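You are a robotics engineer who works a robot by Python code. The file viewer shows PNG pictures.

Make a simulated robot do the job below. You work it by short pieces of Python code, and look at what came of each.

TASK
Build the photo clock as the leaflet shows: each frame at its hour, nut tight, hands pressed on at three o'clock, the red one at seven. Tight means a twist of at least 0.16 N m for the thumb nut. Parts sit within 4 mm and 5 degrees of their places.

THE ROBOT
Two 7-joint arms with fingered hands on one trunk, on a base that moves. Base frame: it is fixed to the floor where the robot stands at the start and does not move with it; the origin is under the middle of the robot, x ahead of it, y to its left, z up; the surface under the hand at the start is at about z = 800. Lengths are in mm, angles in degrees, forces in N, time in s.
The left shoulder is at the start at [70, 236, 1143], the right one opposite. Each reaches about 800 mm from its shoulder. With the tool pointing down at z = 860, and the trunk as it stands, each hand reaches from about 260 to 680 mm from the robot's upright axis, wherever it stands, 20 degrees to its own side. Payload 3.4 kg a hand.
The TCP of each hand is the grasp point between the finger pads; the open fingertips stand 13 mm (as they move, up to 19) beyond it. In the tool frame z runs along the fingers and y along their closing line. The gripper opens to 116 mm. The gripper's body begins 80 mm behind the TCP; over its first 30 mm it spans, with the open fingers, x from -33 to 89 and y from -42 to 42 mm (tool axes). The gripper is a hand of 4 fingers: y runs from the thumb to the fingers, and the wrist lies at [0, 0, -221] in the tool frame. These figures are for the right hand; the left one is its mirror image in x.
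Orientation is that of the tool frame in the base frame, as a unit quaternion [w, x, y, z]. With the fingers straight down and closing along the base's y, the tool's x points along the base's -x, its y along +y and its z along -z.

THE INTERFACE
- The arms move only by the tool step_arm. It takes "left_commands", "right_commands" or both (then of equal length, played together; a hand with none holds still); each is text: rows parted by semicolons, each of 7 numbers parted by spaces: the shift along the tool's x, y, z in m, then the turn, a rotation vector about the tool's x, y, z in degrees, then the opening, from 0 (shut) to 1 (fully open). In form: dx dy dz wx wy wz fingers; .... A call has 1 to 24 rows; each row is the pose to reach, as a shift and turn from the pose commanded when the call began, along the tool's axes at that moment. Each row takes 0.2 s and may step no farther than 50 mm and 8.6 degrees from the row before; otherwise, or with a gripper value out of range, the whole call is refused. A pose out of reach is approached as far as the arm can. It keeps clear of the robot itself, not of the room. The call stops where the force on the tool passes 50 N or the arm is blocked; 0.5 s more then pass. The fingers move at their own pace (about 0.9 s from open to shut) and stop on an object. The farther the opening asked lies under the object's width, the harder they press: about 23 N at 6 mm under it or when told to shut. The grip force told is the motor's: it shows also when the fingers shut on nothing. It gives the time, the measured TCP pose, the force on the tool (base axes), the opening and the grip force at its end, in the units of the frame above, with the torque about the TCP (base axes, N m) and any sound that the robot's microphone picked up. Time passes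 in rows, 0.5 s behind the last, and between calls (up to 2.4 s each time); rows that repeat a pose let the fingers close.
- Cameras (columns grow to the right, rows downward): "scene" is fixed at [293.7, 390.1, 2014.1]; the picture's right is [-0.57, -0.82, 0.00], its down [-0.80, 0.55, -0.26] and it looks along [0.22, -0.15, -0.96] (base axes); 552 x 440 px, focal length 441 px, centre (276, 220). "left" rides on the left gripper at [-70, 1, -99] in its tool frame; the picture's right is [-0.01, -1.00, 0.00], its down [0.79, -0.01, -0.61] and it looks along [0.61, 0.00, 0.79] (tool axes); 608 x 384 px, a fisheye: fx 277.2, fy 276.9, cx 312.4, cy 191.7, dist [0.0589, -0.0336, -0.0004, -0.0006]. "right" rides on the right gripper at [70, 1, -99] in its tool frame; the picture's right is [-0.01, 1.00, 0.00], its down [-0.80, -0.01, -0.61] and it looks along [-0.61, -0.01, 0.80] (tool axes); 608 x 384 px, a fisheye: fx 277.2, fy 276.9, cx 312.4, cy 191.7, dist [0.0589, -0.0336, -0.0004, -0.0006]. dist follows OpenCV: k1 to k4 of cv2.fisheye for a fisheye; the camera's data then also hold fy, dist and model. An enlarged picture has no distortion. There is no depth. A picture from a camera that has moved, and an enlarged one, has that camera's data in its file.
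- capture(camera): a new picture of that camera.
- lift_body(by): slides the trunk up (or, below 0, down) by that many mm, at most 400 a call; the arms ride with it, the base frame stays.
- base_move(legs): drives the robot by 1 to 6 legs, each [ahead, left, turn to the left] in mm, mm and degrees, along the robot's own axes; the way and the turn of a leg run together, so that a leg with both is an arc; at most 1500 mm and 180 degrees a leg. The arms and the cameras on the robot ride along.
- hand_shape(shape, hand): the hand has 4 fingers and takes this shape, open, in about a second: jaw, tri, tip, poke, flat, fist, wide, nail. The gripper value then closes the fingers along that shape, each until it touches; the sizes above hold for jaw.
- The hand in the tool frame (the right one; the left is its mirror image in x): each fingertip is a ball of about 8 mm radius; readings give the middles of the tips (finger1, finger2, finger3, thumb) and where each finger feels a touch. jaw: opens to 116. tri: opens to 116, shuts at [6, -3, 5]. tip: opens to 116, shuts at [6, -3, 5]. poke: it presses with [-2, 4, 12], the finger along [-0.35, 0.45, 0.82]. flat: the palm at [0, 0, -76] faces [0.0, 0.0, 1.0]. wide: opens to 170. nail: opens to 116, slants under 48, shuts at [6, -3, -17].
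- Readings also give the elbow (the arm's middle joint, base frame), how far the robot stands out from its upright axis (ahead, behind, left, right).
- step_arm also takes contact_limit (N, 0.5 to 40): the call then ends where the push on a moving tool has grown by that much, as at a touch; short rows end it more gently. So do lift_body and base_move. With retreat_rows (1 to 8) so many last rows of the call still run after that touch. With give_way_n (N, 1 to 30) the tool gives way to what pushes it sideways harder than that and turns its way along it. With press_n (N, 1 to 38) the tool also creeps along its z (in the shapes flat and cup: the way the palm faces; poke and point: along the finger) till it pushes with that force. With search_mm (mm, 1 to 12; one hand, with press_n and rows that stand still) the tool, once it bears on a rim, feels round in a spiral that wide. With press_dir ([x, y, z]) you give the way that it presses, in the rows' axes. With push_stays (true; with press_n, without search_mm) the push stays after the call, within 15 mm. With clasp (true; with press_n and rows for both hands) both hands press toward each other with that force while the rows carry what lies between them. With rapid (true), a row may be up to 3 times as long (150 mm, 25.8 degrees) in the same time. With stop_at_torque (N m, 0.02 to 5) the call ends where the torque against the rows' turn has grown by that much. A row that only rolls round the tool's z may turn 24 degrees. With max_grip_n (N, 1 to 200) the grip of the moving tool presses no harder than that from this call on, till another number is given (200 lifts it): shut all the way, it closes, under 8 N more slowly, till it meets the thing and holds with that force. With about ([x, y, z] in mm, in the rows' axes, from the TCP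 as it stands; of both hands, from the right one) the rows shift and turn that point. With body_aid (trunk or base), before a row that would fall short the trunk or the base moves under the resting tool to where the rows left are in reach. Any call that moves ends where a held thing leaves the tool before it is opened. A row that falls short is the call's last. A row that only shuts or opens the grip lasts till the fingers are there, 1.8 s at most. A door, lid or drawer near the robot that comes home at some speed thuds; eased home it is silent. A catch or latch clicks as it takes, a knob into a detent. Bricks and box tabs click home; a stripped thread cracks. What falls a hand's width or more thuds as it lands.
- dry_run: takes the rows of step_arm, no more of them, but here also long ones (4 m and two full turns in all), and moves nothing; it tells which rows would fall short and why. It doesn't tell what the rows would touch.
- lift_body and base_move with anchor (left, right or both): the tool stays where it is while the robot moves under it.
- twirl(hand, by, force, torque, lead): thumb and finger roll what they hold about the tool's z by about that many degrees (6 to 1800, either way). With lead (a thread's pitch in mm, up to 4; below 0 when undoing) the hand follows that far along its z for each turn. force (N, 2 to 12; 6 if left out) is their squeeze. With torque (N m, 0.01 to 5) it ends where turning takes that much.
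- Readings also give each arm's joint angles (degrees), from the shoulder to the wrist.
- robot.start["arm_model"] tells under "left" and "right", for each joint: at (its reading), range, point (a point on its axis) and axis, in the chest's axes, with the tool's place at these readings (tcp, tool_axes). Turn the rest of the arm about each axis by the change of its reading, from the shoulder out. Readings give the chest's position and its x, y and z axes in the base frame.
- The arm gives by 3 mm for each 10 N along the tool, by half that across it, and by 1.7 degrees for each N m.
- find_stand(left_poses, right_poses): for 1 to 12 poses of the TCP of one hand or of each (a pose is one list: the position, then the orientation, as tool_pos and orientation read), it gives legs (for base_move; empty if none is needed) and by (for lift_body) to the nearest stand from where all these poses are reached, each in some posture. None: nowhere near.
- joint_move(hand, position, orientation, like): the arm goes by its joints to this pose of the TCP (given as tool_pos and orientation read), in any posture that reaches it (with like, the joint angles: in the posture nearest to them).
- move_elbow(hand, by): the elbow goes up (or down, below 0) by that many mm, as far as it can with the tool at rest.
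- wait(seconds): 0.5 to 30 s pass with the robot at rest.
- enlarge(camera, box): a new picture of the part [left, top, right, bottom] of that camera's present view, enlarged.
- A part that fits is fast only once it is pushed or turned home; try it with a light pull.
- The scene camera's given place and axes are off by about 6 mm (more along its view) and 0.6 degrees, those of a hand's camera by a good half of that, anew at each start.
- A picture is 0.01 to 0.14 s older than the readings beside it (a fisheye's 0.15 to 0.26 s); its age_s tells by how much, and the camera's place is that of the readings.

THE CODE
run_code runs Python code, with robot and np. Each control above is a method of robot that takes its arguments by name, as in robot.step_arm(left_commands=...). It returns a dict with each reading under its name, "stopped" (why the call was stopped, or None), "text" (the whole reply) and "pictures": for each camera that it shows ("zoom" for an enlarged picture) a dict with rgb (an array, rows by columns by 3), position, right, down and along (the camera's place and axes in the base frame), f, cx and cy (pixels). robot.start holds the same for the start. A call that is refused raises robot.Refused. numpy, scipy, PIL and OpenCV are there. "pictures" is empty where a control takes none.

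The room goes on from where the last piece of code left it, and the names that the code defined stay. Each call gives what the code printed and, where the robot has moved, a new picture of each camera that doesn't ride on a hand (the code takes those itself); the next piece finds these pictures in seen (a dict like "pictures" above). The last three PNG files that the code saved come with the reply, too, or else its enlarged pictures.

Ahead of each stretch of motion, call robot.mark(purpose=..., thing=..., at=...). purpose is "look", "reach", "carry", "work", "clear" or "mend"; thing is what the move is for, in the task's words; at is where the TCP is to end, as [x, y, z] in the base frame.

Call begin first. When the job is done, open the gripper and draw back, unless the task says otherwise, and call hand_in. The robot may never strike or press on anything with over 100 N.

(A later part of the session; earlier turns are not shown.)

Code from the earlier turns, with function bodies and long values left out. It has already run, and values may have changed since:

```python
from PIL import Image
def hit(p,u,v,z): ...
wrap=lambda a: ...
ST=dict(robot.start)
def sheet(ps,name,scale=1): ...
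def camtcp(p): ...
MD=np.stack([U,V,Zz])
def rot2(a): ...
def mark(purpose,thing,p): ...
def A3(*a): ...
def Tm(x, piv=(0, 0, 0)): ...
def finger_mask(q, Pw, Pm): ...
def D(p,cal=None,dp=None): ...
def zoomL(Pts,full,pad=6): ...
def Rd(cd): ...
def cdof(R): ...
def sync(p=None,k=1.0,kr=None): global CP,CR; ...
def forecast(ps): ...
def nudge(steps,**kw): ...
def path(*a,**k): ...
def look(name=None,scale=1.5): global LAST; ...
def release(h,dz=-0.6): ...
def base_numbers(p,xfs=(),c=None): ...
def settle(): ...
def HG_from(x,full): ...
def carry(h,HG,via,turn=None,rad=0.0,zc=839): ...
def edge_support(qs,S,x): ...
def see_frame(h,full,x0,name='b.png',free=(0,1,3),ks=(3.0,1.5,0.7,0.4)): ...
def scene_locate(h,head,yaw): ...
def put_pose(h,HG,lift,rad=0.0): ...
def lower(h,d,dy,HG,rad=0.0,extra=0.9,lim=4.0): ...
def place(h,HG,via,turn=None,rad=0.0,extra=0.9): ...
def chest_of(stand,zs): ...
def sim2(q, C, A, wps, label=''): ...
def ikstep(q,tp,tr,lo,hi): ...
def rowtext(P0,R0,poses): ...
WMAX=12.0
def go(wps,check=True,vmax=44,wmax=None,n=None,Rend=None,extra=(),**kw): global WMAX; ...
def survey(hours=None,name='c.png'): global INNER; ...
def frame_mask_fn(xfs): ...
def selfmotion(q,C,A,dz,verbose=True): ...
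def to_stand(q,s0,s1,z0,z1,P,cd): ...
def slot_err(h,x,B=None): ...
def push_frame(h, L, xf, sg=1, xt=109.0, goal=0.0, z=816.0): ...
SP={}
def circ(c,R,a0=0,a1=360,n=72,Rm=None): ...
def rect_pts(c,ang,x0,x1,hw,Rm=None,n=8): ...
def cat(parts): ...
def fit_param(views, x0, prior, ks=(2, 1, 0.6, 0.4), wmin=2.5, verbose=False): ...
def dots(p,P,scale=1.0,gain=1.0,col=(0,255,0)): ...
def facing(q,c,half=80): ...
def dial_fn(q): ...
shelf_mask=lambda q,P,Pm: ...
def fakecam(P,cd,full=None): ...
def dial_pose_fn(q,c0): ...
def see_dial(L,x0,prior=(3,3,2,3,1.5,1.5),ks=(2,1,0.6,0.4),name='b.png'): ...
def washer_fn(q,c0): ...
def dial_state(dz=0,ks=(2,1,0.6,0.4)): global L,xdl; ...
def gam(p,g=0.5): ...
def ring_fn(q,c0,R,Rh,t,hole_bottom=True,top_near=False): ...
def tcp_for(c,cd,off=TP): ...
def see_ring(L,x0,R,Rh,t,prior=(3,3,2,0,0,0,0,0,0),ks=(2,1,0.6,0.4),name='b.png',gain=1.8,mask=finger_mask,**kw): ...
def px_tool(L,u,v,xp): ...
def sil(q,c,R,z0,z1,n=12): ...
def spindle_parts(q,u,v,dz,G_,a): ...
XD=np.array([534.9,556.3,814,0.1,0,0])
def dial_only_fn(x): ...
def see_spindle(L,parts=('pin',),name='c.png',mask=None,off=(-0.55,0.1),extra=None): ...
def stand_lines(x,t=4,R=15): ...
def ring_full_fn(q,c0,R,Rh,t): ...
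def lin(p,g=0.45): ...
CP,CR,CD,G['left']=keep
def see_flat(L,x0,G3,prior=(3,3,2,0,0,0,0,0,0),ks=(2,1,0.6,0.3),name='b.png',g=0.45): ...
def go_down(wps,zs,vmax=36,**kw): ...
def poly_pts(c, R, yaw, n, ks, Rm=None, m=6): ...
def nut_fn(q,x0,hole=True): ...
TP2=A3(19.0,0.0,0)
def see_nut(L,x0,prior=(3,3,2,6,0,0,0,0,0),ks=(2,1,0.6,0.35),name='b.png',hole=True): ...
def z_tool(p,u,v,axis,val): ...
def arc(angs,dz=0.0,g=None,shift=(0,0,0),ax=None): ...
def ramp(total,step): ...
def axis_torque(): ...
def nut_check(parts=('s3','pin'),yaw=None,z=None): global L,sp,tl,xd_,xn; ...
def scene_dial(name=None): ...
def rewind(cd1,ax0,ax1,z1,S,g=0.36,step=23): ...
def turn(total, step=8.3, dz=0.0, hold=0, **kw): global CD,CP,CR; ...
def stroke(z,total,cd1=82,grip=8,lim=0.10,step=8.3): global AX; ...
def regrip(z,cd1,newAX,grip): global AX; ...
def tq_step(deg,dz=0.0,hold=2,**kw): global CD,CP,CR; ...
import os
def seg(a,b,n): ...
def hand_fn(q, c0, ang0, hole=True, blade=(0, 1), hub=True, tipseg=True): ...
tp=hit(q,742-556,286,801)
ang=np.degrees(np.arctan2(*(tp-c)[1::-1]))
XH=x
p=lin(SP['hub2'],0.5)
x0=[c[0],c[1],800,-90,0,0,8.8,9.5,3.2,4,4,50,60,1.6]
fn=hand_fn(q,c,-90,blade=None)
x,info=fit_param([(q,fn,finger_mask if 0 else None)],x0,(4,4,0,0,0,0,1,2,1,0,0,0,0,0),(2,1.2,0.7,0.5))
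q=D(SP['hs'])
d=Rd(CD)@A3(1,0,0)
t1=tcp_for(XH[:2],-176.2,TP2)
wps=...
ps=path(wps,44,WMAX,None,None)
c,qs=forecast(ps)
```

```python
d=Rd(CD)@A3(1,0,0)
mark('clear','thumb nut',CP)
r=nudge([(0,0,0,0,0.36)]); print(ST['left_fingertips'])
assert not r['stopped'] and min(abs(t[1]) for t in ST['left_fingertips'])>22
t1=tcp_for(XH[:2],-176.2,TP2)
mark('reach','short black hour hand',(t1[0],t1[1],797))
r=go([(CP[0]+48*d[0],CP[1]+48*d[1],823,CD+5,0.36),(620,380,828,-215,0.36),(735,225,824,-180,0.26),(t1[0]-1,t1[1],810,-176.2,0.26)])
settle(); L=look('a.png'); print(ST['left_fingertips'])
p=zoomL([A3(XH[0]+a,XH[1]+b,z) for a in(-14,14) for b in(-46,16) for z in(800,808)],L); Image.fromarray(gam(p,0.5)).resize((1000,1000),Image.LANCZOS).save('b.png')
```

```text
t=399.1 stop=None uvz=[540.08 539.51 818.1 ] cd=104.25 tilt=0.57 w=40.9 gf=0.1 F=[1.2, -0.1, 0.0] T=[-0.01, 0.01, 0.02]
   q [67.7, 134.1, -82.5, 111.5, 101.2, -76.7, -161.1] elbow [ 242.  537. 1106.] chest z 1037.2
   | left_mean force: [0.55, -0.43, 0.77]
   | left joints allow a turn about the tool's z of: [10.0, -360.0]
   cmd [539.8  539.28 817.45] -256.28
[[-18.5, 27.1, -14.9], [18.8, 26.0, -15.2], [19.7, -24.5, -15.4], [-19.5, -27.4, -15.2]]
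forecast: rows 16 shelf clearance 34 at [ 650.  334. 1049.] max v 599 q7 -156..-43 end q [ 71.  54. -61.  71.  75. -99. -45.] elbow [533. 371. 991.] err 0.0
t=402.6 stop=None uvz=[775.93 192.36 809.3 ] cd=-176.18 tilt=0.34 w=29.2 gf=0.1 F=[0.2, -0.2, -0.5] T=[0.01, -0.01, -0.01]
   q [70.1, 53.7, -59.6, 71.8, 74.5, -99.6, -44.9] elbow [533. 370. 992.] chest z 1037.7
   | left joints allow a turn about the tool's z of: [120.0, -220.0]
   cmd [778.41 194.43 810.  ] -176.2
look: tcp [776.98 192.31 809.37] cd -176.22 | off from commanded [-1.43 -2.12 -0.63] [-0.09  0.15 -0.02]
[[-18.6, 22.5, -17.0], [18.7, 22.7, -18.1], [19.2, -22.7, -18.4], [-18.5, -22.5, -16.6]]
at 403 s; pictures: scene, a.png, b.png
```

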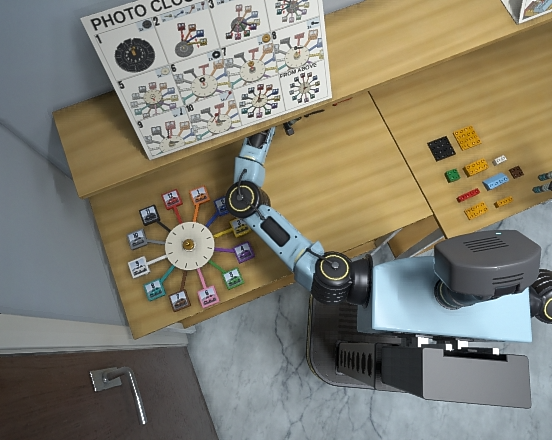

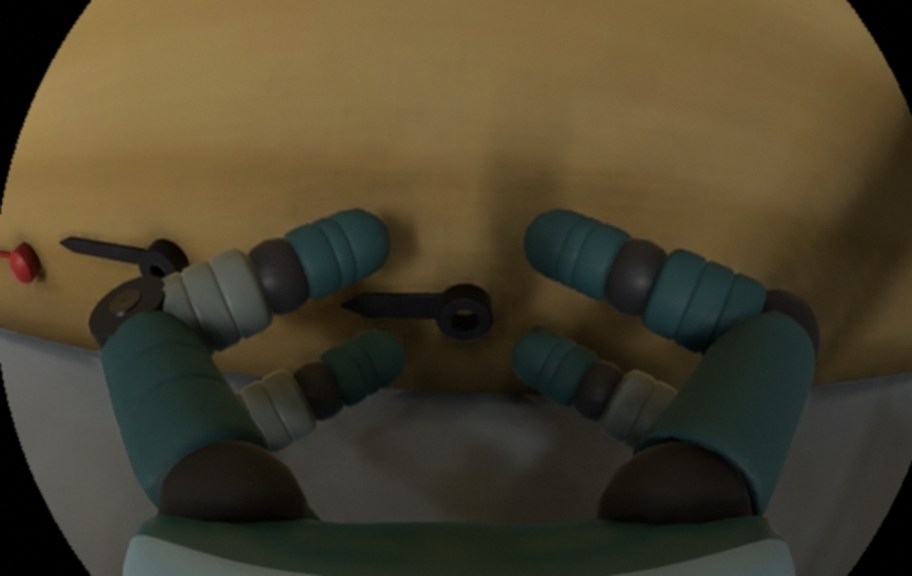

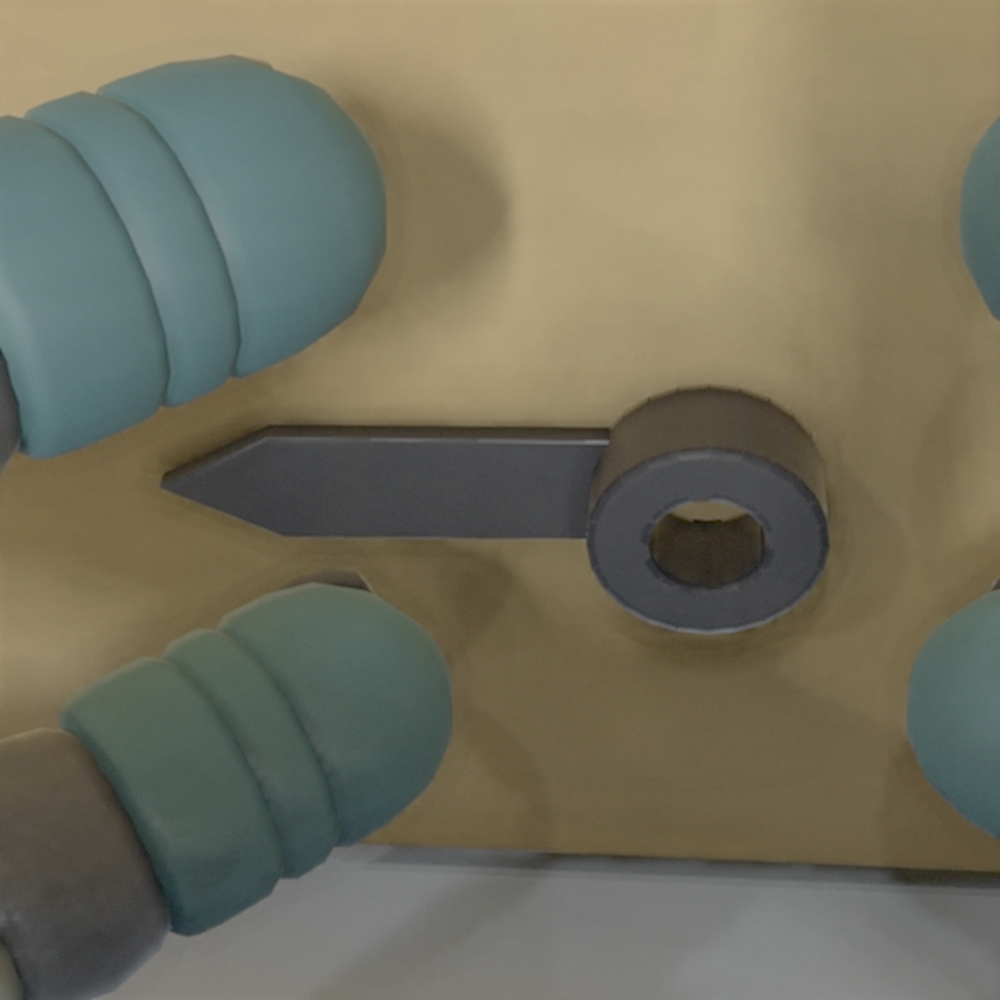

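```python
def hand_full(q,c0,ang0,hole=True,blade=(0,1),tipseg=True,far=True):
    # x: u,v,z,ang,pitch,roll,R,h,Rh,w0,w1,L1,L2,t
    a=np.degrees(np.arctan2(q['position'][1]-c0[1],q['position'][0]-c0[0])); side=np.sign(np.sin(np.radians(a-ang0)))
    def fn(x):
        Rm,tt=Tm(x[:6]); Rn=Rm@rot2(-x[3]); c=lambda z:Rm@A3(0,0,z)+tt; R,h,Rh,w0,w1,L1,L2,t=x[6:14]
        P=[circ(c(h),R,a+90,a+270,60,Rn),circ(c(h),R-0.2,a-60,a+60,16,Rn),circ(c(0),R,a-50,a+50,40,Rn)]
        if hole: P.append(circ(c(h),Rh,a-30,a+30,8,Rn))
        if blade is not None:
            W=lambda p:Rm@np.array(p,float)+tt; l0=R+3+blade[0]*(L1-R-3); l1=R+3+blade[1]*(L1-R-3); wf=lambda l:w0+(w1-w0)*(l-R)/(L1-R)
            P+=[seg(W([l0,side*wf(l0),0]),W([l1,side*wf(l1),0]),24),seg(W([l0,-side*wf(l0),t]),W([l1,-side*wf(l1),t]),24)]
            if tipseg: P+=[seg(W([L1,side*w1,0]),W([L2,0,0]),8),seg(W([L1,-side*w1,t]),W([L2,0,t]),8)]
        return cat(P)
    return fn
def intool(x,L):
    Pc,Rc=camtcp(L); return (MD@Rc).T@(A3(*x[:3])-MD@Pc), wrap(x[3]-cdof(MD@Rc))
p1=lin(p,0.5); q=D(p1); c=hit(q,708*0.608,542*0.608,808); print(c)
x0=XH.copy(); x0[:2]=c[:2]; x0[7]=8; x0[13]=2
fn=hand_full(q,c,x0[3]); x,info=fit_param([(q,fn,None)],x0,(3,3,0,4,0,0,1,1,1,1,1,2,2,0),(1.5,1,0.6,0.35)); print(x.round(2),info,intool(x,L)); XH1=x
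x2,info=fit_param([(q,fn,None)],np.r_[x[:6],8.5,8,x[8:12],42,2],(3,3,3,4,0,0,0,0,1,1,1,2,0,0),(1,0.6,0.35)); print(x2.round(2),info,intool(x2,L))
Image.fromarray(dots(p1,fn(x)[0],1.6)).save('a.png')
SP['m4']=zoomL([A3(786+a,88+b,z) for a in(-14,14) for b in(-68,16) for z in(800,808)],L)
SP['r4']=zoomL([A3(788+a,-8+b,z) for a in(-14,14) for b in(-50,16) for z in(800,812)],L)
sheet([lin(SP['m4'],0.5),lin(SP['r4'],0.6)],'b.png',1.3)
```

```text
[797.69471561 195.21399343 808.        ]
[798.34 195.22 800.   -87.21   0.     0.     8.98   7.45   4.39   4.75   4.76  33.24  41.89   2.  ] n=188 inl=0.98 med=0.45 (array([21.10586185, -1.67098102,  9.40016333]), np.float64(89.02339247665032))
[796.41 195.13 801.92 -86.56   0.     0.     8.5    8.     4.54   4.69   4.65  32.4   42.     2.  ] n=188 inl=0.84 med=0.42 (array([19.17348214, -1.69594189,  7.48055385]), np.float64(89.67956724875756))
at 403 s; pictures: a.png, b.png
```

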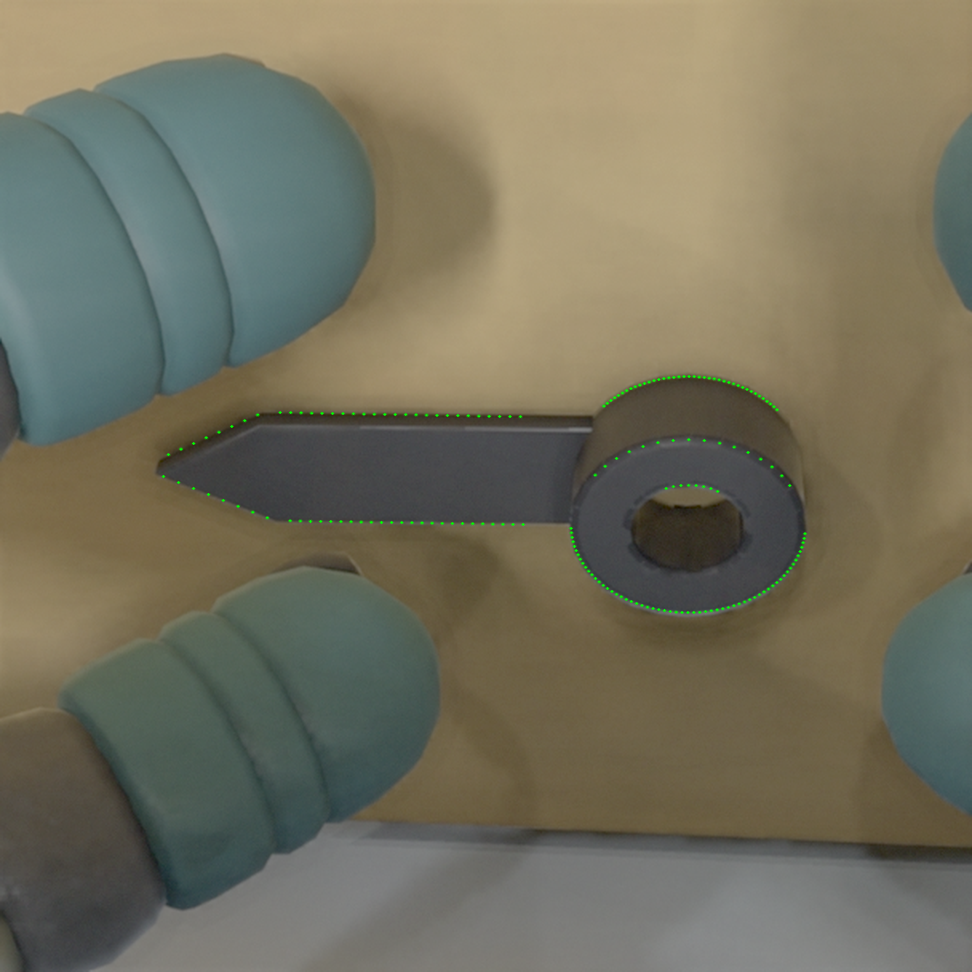

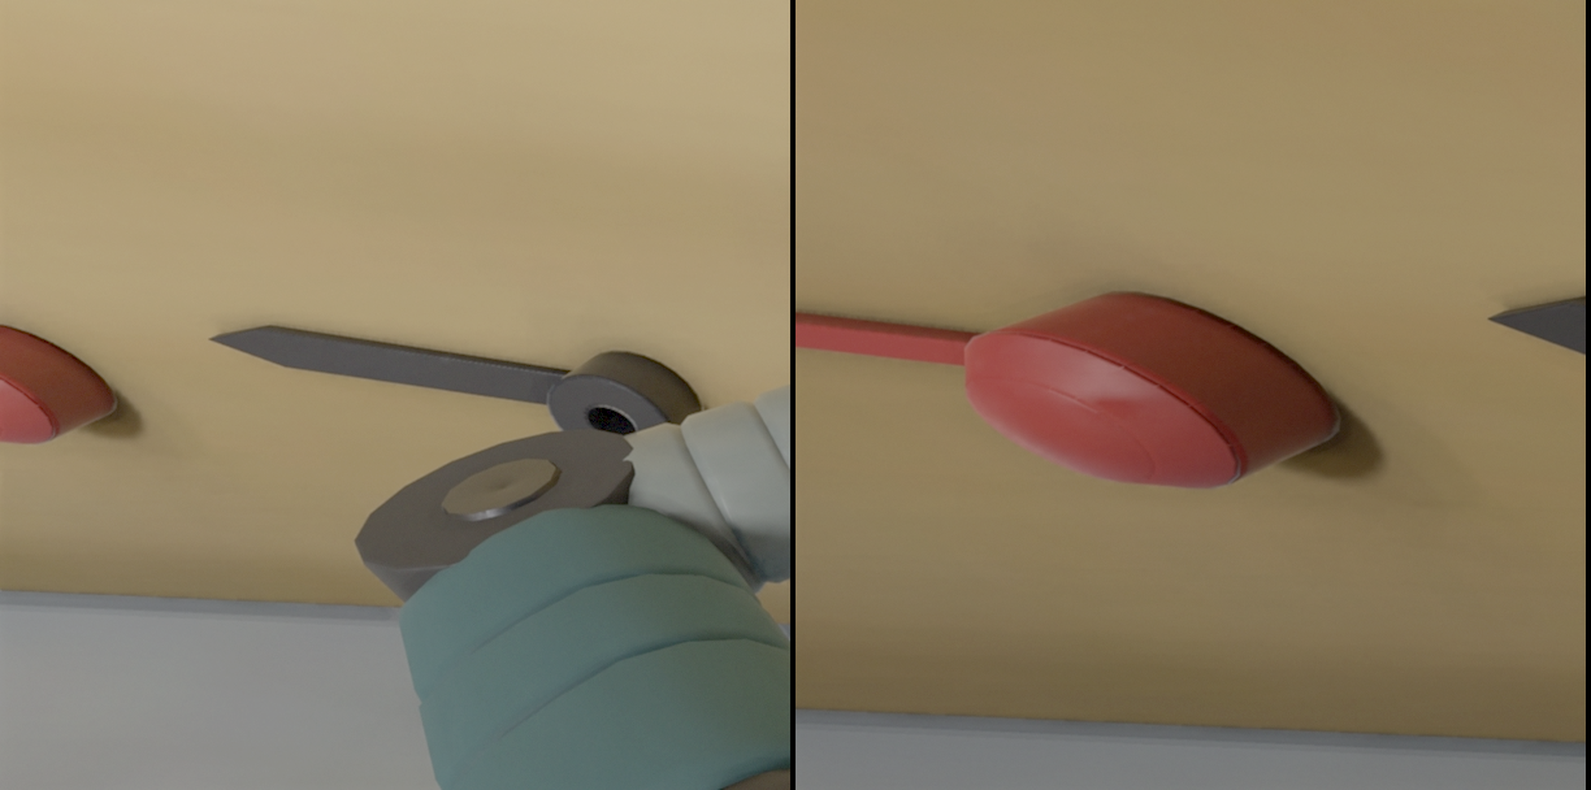

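```python
HG={'hour':np.r_[9.0,7.6,4.4,4.75,4.75,33.2,42,2]}
def see_hand(L,x0,nm,prior=(3,3,0,4,0,0),ks=(1.5,1,0.6,0.35),name='b.png',mask=finger_mask,dims=(0,)*8,lmax=None,g=0.5,**kw):
    x0=np.r_[x0[:6],HG[nm]]; c=A3(*x0[:3]); Rr=rot2(x0[3]); lm=lmax or HG[nm][6]+3
    p=lin(zoomL([c+Rr@A3(a,b,z) for a in(-13,lm) for b in(-12,12) for z in(0,9)],L),g); q=D(p); fn=hand_full(q,c,x0[3],**kw)
    x,info=fit_param([(q,fn,mask)],x0,tuple(prior)+tuple(dims),ks); tl,da=intool(x,L); print(nm,x.round(2),info,'in tool',tl.round(2),'blade-cd',round(da,2))
    if name: Image.fromarray(dots(p,fn(x)[0],1.6)).save(name)
    return x,tl,da
x3,info=fit_param([(q,fn,None)],np.r_[XH1[:6],HG['hour']],(3,3,3,4,0,0,0,0,1,1,1,2,0,0),(1,0.6,0.35)); print(x3.round(2),info)
sync(L); t1=tcp_for(XH1[:2],-177.2,A3(18.7,0,0)); print(CP,t1)
r=go([(t1[0],t1[1],803,-177.2,0.26),(t1[0],t1[1],796.4,-177.2,0.26)],vmax=5)
settle(); L=look('a.png'); print(ST['left_fingertips'])
x,tl,da=see_hand(L,XH1,'hour')
```

```text
[798.84 195.24 799.33 -87.11   0.     0.     9.     7.6    4.45   4.81   4.79  33.54  42.     2.  ] n=188 inl=0.98 med=0.47
[776.97699547 192.30807225 809.36928936] [779.65955982 194.31104734]
forecast: rows 5 shelf clearance 56 at [ 779.  194. 1027.] max v 429 q7 -47..-46 end q [ 69.  53. -60.  71.  74. -98. -47.] elbow [532. 369. 984.] err 0.0
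t=404.3 stop=None uvz=[780.21 195.37 796.8 ] cd=-177.68 tilt=0.49 w=29.2 gf=0.1 F=[0.2, 0.3, -0.3] T=[-0.02, -0.01, -0.02]
   q [68.9, 53.6, -60.0, 71.4, 73.6, -97.6, -46.6] elbow [530. 371. 986.] chest z 1037.7
   | left joints allow a turn about the tool's z of: [120.0, -220.0]
   cmd [779.66 194.31 796.4 ] -177.2
look: tcp [779.18 194.6  796.69] cd -177.73 | off from commanded [-0.48  0.29  0.29] [ 0.34 -0.36 -0.53]
[[-18.6, 22.5, -17.0], [18.7, 22.7, -18.1], [19.2, -22.7, -18.4], [-18.5, -22.5, -16.6]]
hour [797.15 195.81 800.   -87.4    0.     0.     9.     7.6    4.4    4.75   4.75  33.2   42.     2.  ] n=170 inl=0.79 med=0.71 in tool [18.47 -0.88 -3.17] blade-cd 90.36
at 405 s; pictures: scene, a.png, b.png
```

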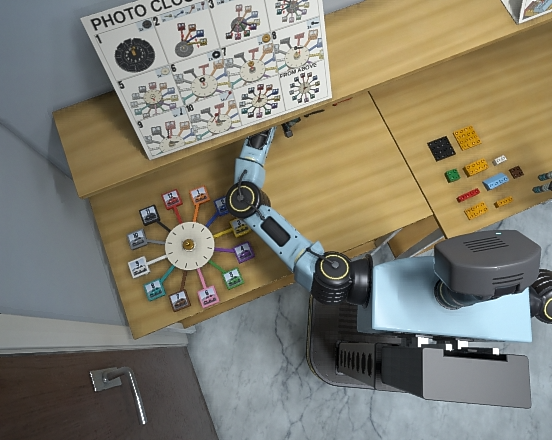

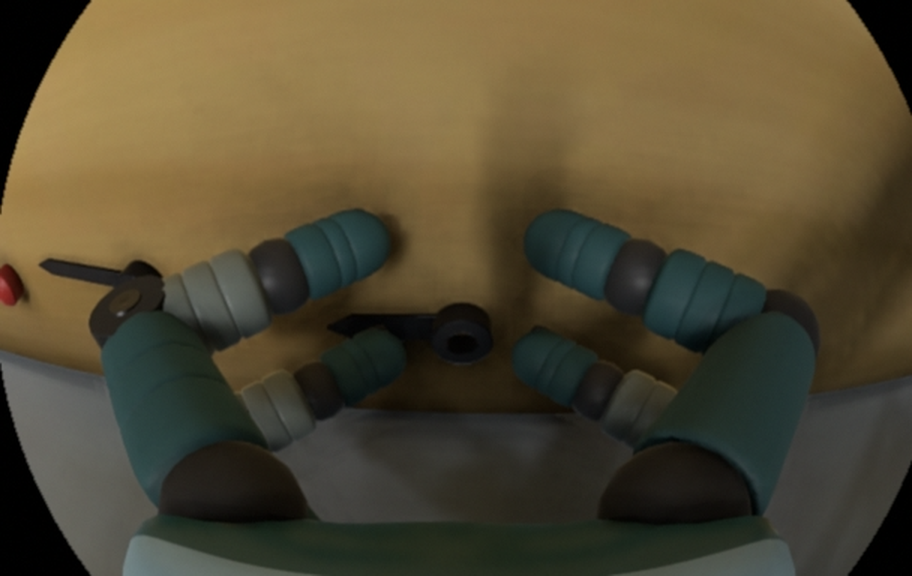

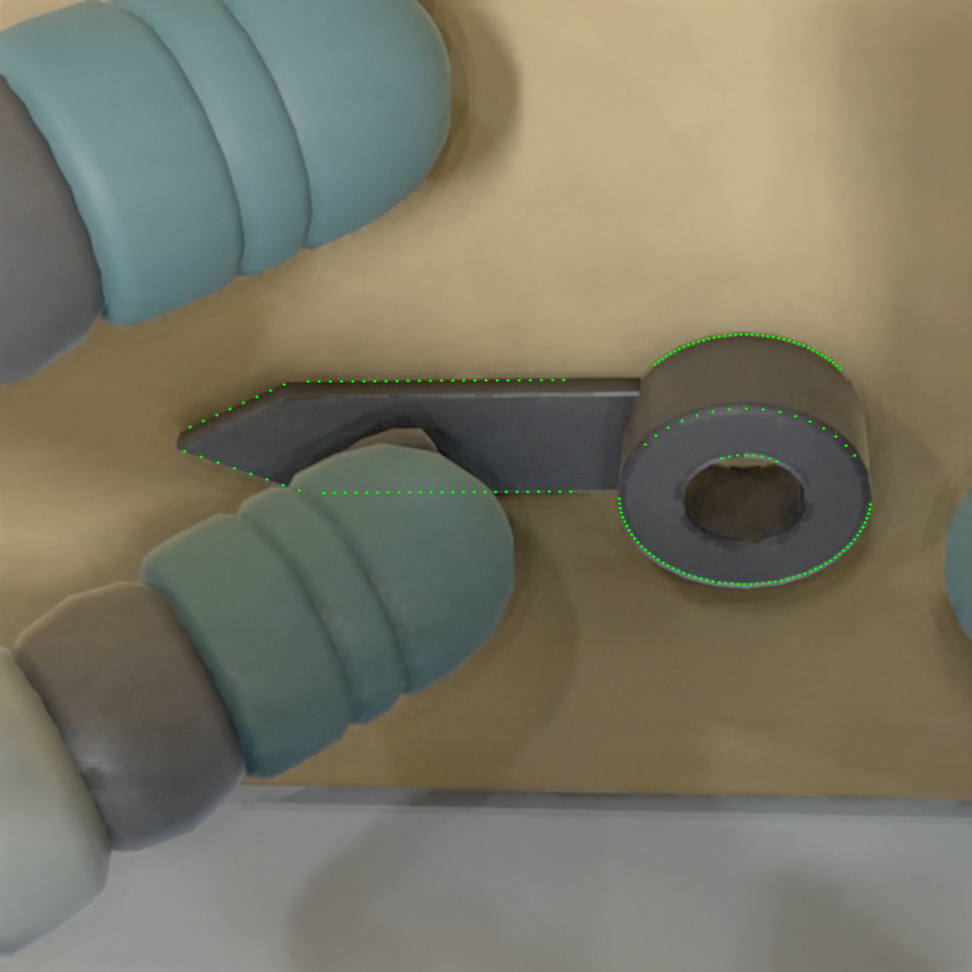

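```python
r=nudge([(0,0.6,-0.2,0,0.0)]*5,max_grip_n=8); print(ST['left_fingertips'])
L=look('a.png'); x,tl,da=see_hand(L,x,'hour',prior=(3,3,0,5,0,0))
```

```text
t=407.0 stop=None uvz=[779.8 195.9 797.4] cd=-177.56 tilt=0.51 w=1.6 gf=8.3 F=[0.0, -0.5, 2.7] T=[0.01, -0.05, -0.01]
   q [68.9, 53.7, -60.0, 71.4, 73.6, -97.6, -46.7] elbow [530. 371. 986.] chest z 1037.7
   | left_mean force: [-0.19, -0.36, 2.81]
   | left_touch: [-, [18.6, 9.2, -9.2], [18.5, -9.4, -10.2], -]
   | left joints allow a turn about the tool's z of: [120.0, -220.0]
   cmd [779.66 194.91 796.2 ] -177.2
[[-18.8, 6.5, -19.2], [19.5, 12.3, -17.6], [18.5, -12.2, -17.9], [-18.4, -5.9, -19.1]]
look: tcp [780.39 194.72 797.86] cd -177.65 | off from commanded [ 0.73 -0.19  1.66] [ 0.33 -0.5  -0.45]
hour [797.34 198.02 800.   -86.92   0.     0.     9.     7.6    4.4    4.75   4.75  33.2   42.     2.  ] n=80 inl=0.70 med=0.79 in tool [16.85 -3.15 -1.76] blade-cd 90.78
at 407 s; pictures: scene, a.png, b.png
```

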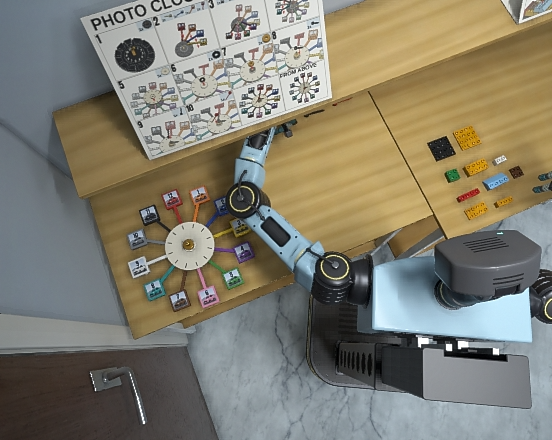

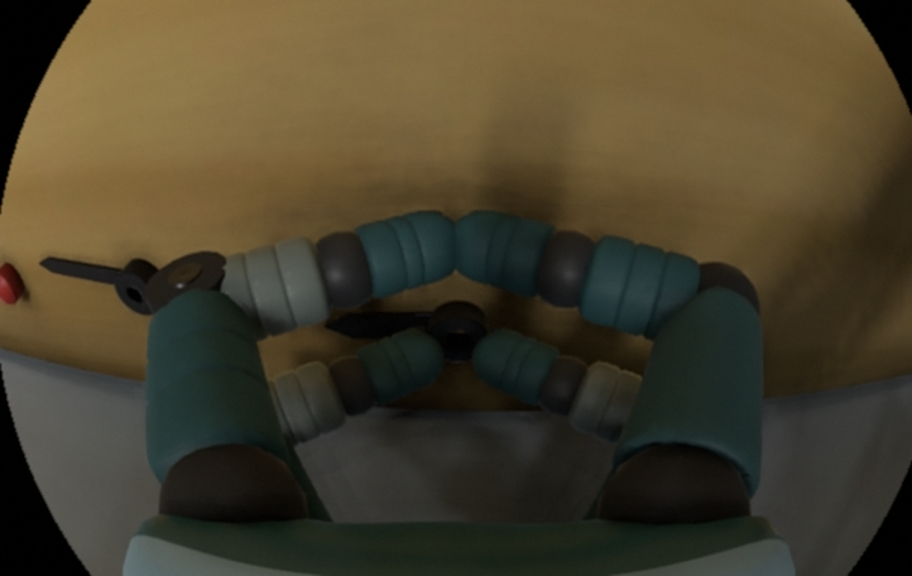

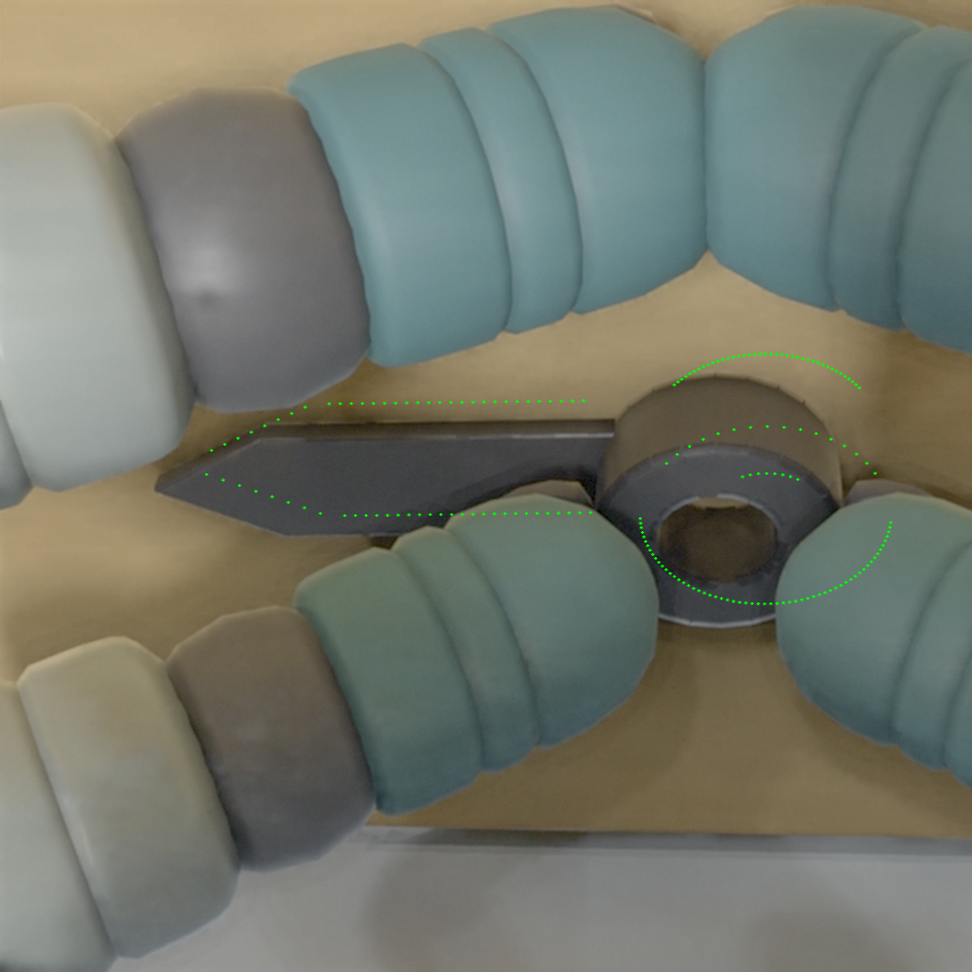

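```python
mark('carry','short black hour hand',(XD[0]-19,XD[1],838))
r=nudge([(0,0,z,0) for z in(0.5,1.0,1.6,2.4,3.5,5,7.5,11,14,15)]); print(ST['left_fingertips'])
settle(); L=look('a.png')
def held0(L,tl=(19,0,-2.5),da=90):
    Pc,Rc=camtcp(L); P=MD@(Pc+Rc@A3(*tl)); return np.r_[P,cdof(MD@Rc)+da,0,0]
x,tl,da=see_hand(L,held0(L),'hour',prior=(3,3,1,5,0,0),ks=(2.5,1.5,1,0.6,0.35))
```

```text
t=409.5 stop=None uvz=[778.76 194.46 811.9 ] cd=-177.45 tilt=0.41 w=1.3 gf=8.0 F=[-0.5, 0.1, 0.2] T=[0.0, 0.02, 0.02]
   q [70.3, 53.7, -59.4, 71.7, 73.8, -99.6, -46.5] elbow [535. 374. 989.] chest z 1037.7
   | left_touch: [-, [18.6, 9.1, -9.2], [18.0, -9.1, -8.7], -]
   | left joints allow a turn about the tool's z of: [120.0, -220.0]
   cmd [779.66 194.91 811.2 ] -177.2
[[-18.8, 6.5, -19.2], [18.7, 11.8, -16.7], [18.5, -12.3, -16.8], [-18.4, -5.9, -19.1]]
look: tcp [779.31 194.45 811.85] cd -177.53 | off from commanded [-0.35 -0.46  0.65] [ 0.27 -0.3  -0.33]
hour [797.27 195.09 814.26 -86.63   0.     0.     9.     7.6    4.4    4.75   4.75  33.2   42.     2.  ] n=123 inl=0.80 med=0.51 in tool [17.76  0.13 -2.43] blade-cd 90.95
at 410 s; pictures: scene, a.png, b.png
```

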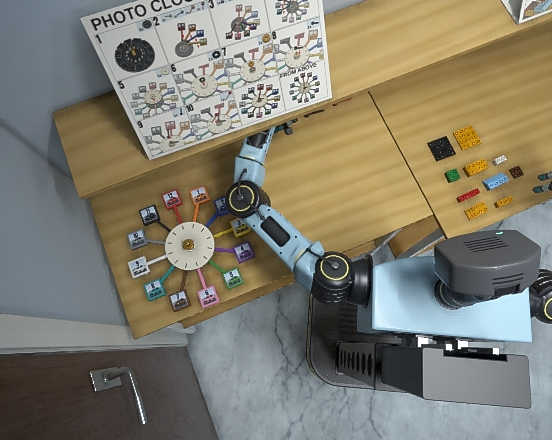

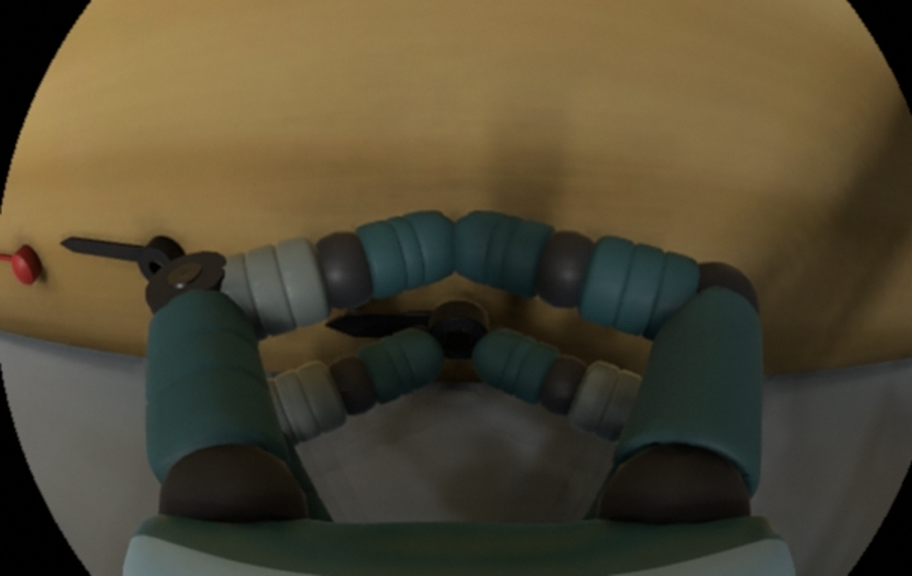

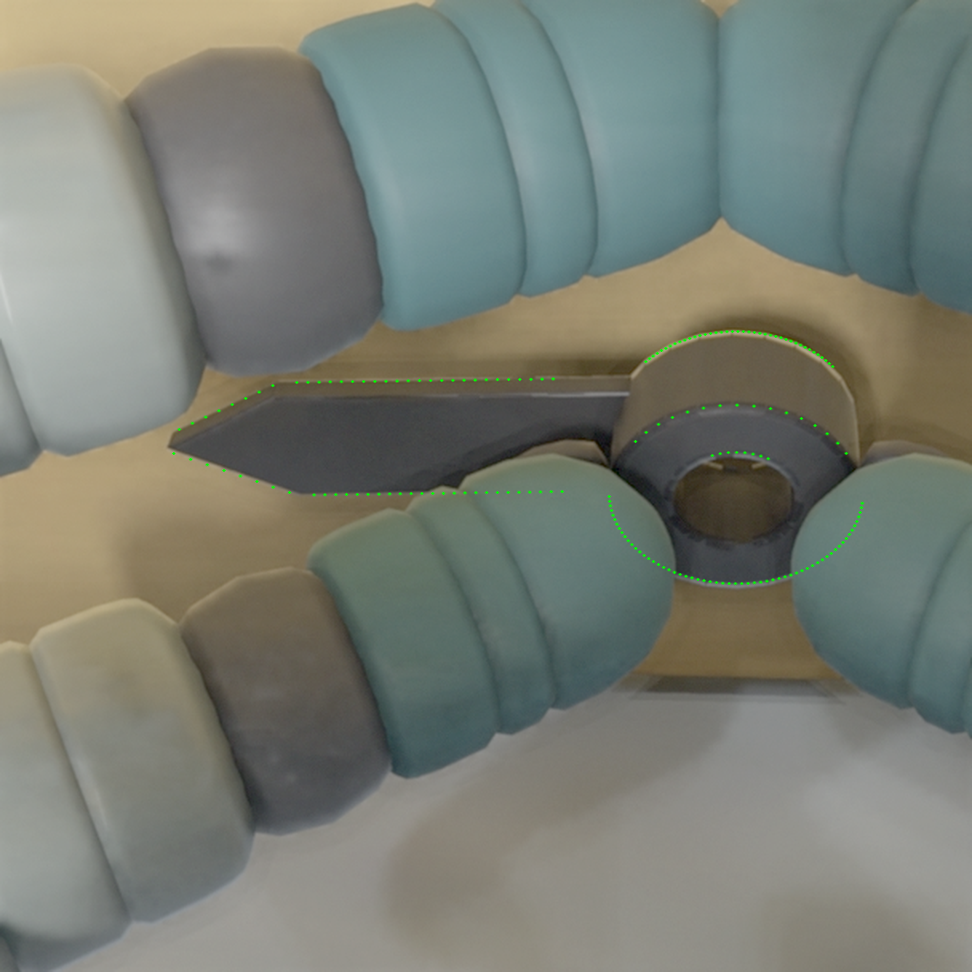

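```python
HT=A3(18.4,0.1,-2.4); S=A3(XD[0]-0.3,XD[1]+0.1,0); cdp=-89.9-90.95
t=tcp_for(S,cdp,HT*[1,1,0]); print(t)
r=go([(735,245,826,-178,0),(630,385,838,-180,0),(560,485,866,cdp,0),(t[0]+3,t[1]-14,875,cdp,0),(t[0],t[1],873,cdp,0)],vmax=40)
settle(); L=look('a.png'); print(ST['left_fingertips'])
x,tl,da=see_hand(L,held0(L,HT,90.95),'hour',prior=(3,3,0.3,5,0,0))
sp,xd=see_spindle(L,('s2','s3','pin'),off=(-0.4,0.2))
```

```text
[516.20350823 556.77294848]
forecast: rows 16 shelf clearance 24 at [ 611.  412. 1065.] max v 595 q7 -92..-44 end q [ 67. 141. -75. 111. 107. -84. -92.] elbow [ 214.  524. 1120.] err 0.0
t=413.4 stop=None uvz=[518.47 558.48 873.3 ] cd=178.87 tilt=0.11 w=1.0 gf=7.9 F=[0.1, 0.2, 0.1] T=[-0.03, 0.01, -0.03]
   q [67.9, 140.7, -75.7, 110.8, 105.8, -83.8, -92.1] elbow [ 217.  526. 1118.] chest z 1039.6
   | left_touch: [-, [18.8, 9.6, -8.6], [17.9, -9.4, -8.9], -]
   | left joints allow a turn about the tool's z of: [80.0, -270.0]
   cmd [516.2  556.77 873.  ] -180.85
look: tcp [517.5  557.93 872.56] cd 178.83 | off from commanded [ 1.3   1.15 -0.44] [ 0.1  -0.2  -0.32]
[[-18.8, 6.5, -19.2], [18.7, 11.8, -16.7], [18.0, -12.5, -18.8], [-18.4, -5.9, -19.1]]
hour [535.74 557.19 874.08 269.7    0.     0.     9.     7.6    4.4    4.75   4.75  33.2   42.     2.  ] n=123 inl=0.95 med=0.53 in tool [18.72  0.14 -1.72] blade-cd 90.9
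dial [533.67 555.5  812.7    0.02   0.05   0.02] n=231 inl=0.88 med=0.45
spindle [533.09 556.19] dz -1.3 n=71 inl=0.54 med=1.12 from dial [-0.58  0.69]
at 414 s; pictures: scene, a.png, b.png, c.png
```

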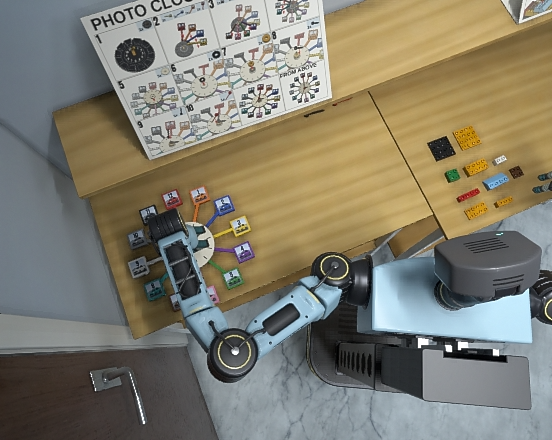

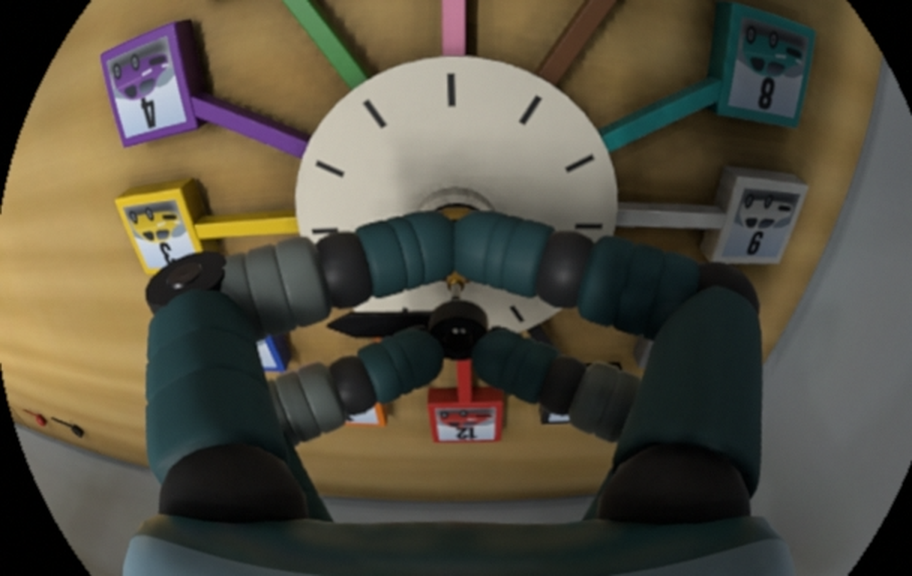

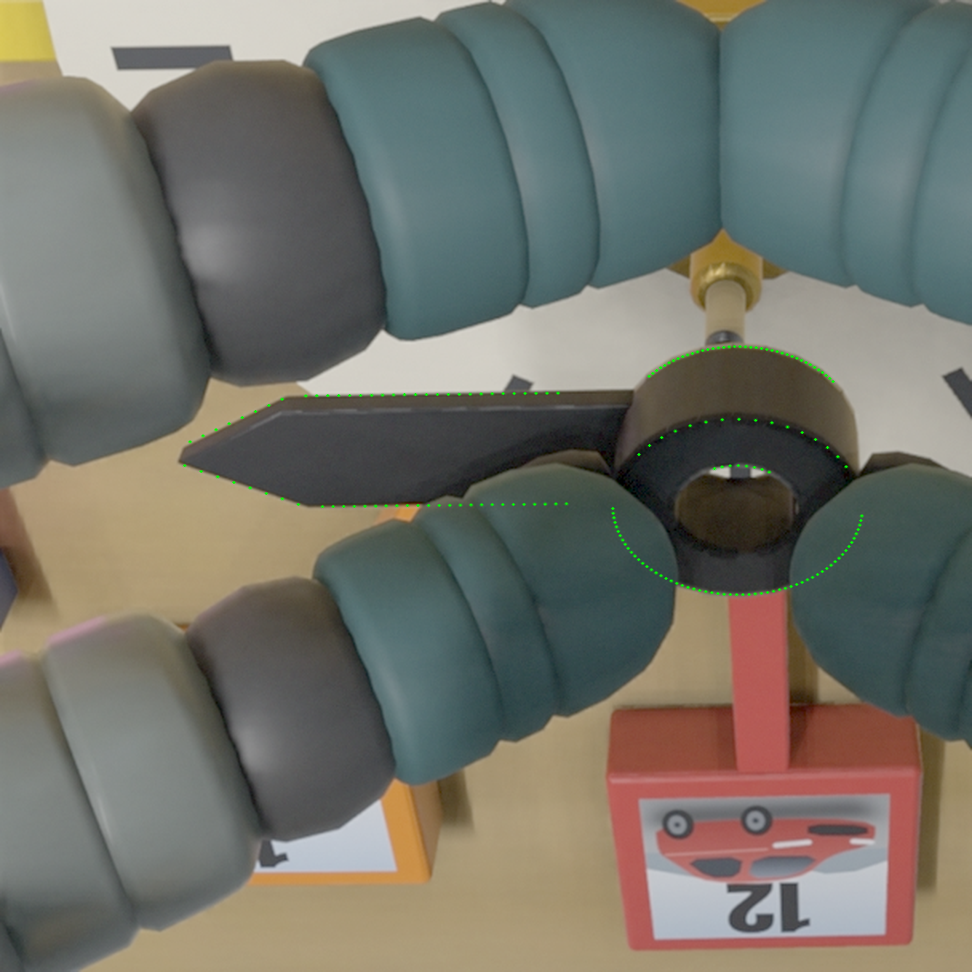

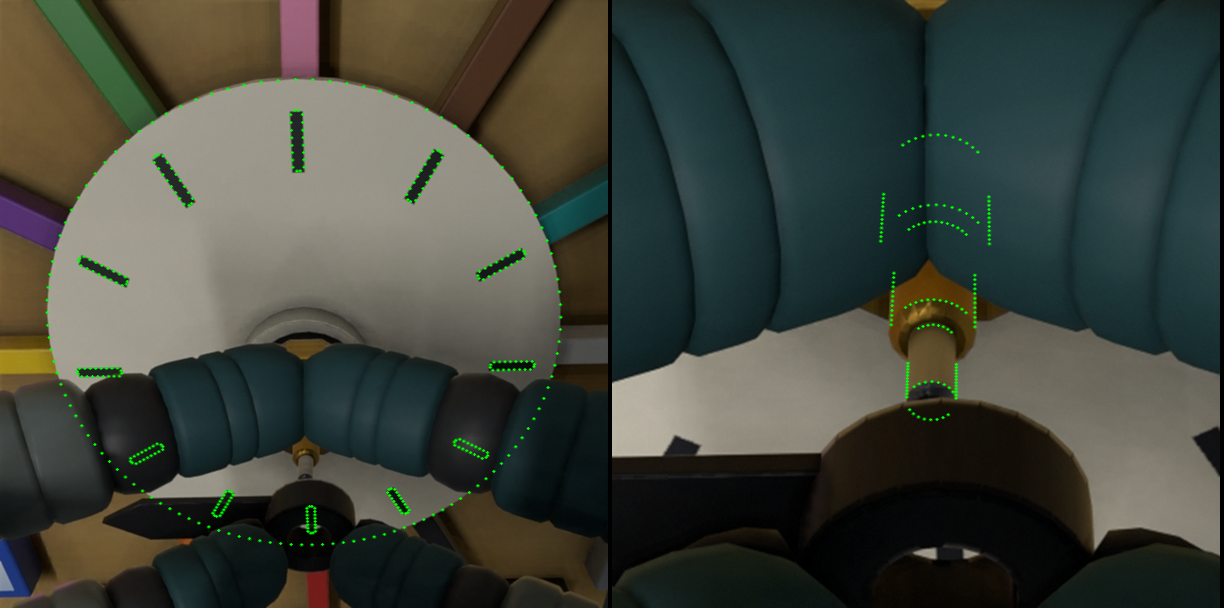

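```python
r=nudge([(-1.2,-0.6,-0.5,0.1),(-2.0,-1.0,-2,0.2),(-2.0,-1.0,-5,0.2),(-2.0,-1.0,-8,0.2),(-2.0,-1.0,-11,0.2),(-2.0,-1.0,-13.5,0.2),(-2.0,-1.0,-16,0.2),(-2.0,-1.0,-18.5,0.2),(-2.0,-1.0,-20,0.2),(-2.0,-1.0,-20,0.2),(-2.0,-1.0,-20,0.2)],contact_limit=2.5)
L=look('a.png'); print(ST['left_fingertips'])
x,tl,da=see_hand(L,held0(L,A3(18.4,0.1,-2.1),90.95),'hour',prior=(3,3,0.3,5,0,0))
sp,xd=see_spindle(L,('pin',),off=(-0.4,0.2))
```

```text
t=416.3 stop=None uvz=[516.33 556.92 853.6 ] cd=178.87 tilt=0.11 w=1.0 gf=7.5 F=[1.1, 0.5, -0.5] T=[0.01, 0.02, 0.04]
   q [68.9, 140.7, -78.9, 112.1, 104.0, -81.4, -91.5] elbow [ 212.  527. 1114.] chest z 1038.6
   | left_mean force: [-0.07, 0.19, -0.1]
   | left_touch: [-, [18.7, 9.2, -8.9], [18.4, -9.8, -8.9], -]
   | left joints allow a turn about the tool's z of: [80.0, -270.0]
   cmd [514.2  555.77 853.  ] -180.65
look: tcp [515.38 558.2  853.92] cd 178.83 | off from commanded [1.18 2.43 0.92] [ 0.14 -0.19 -0.52]
[[-18.8, 6.5, -19.2], [18.7, 11.8, -16.7], [18.0, -12.5, -18.8], [-18.4, -5.9, -19.1]]
hour [533.47 557.95 856.11 269.66   0.     0.     9.     7.6    4.4    4.75   4.75  33.2   42.     2.  ] n=123 inl=0.73 med=0.80 in tool [18.51  0.4  -1.98] blade-cd 90.86
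dial [533.85 558.04 814.17  -0.    -0.04   0.04] n=208 inl=0.86 med=0.43
spindle [533.09 558.61] dz 0.17 n=48 inl=0.88 med=0.34 from dial [-0.77  0.57]
at 416 s; pictures: scene, a.png, b.png, c.png
```

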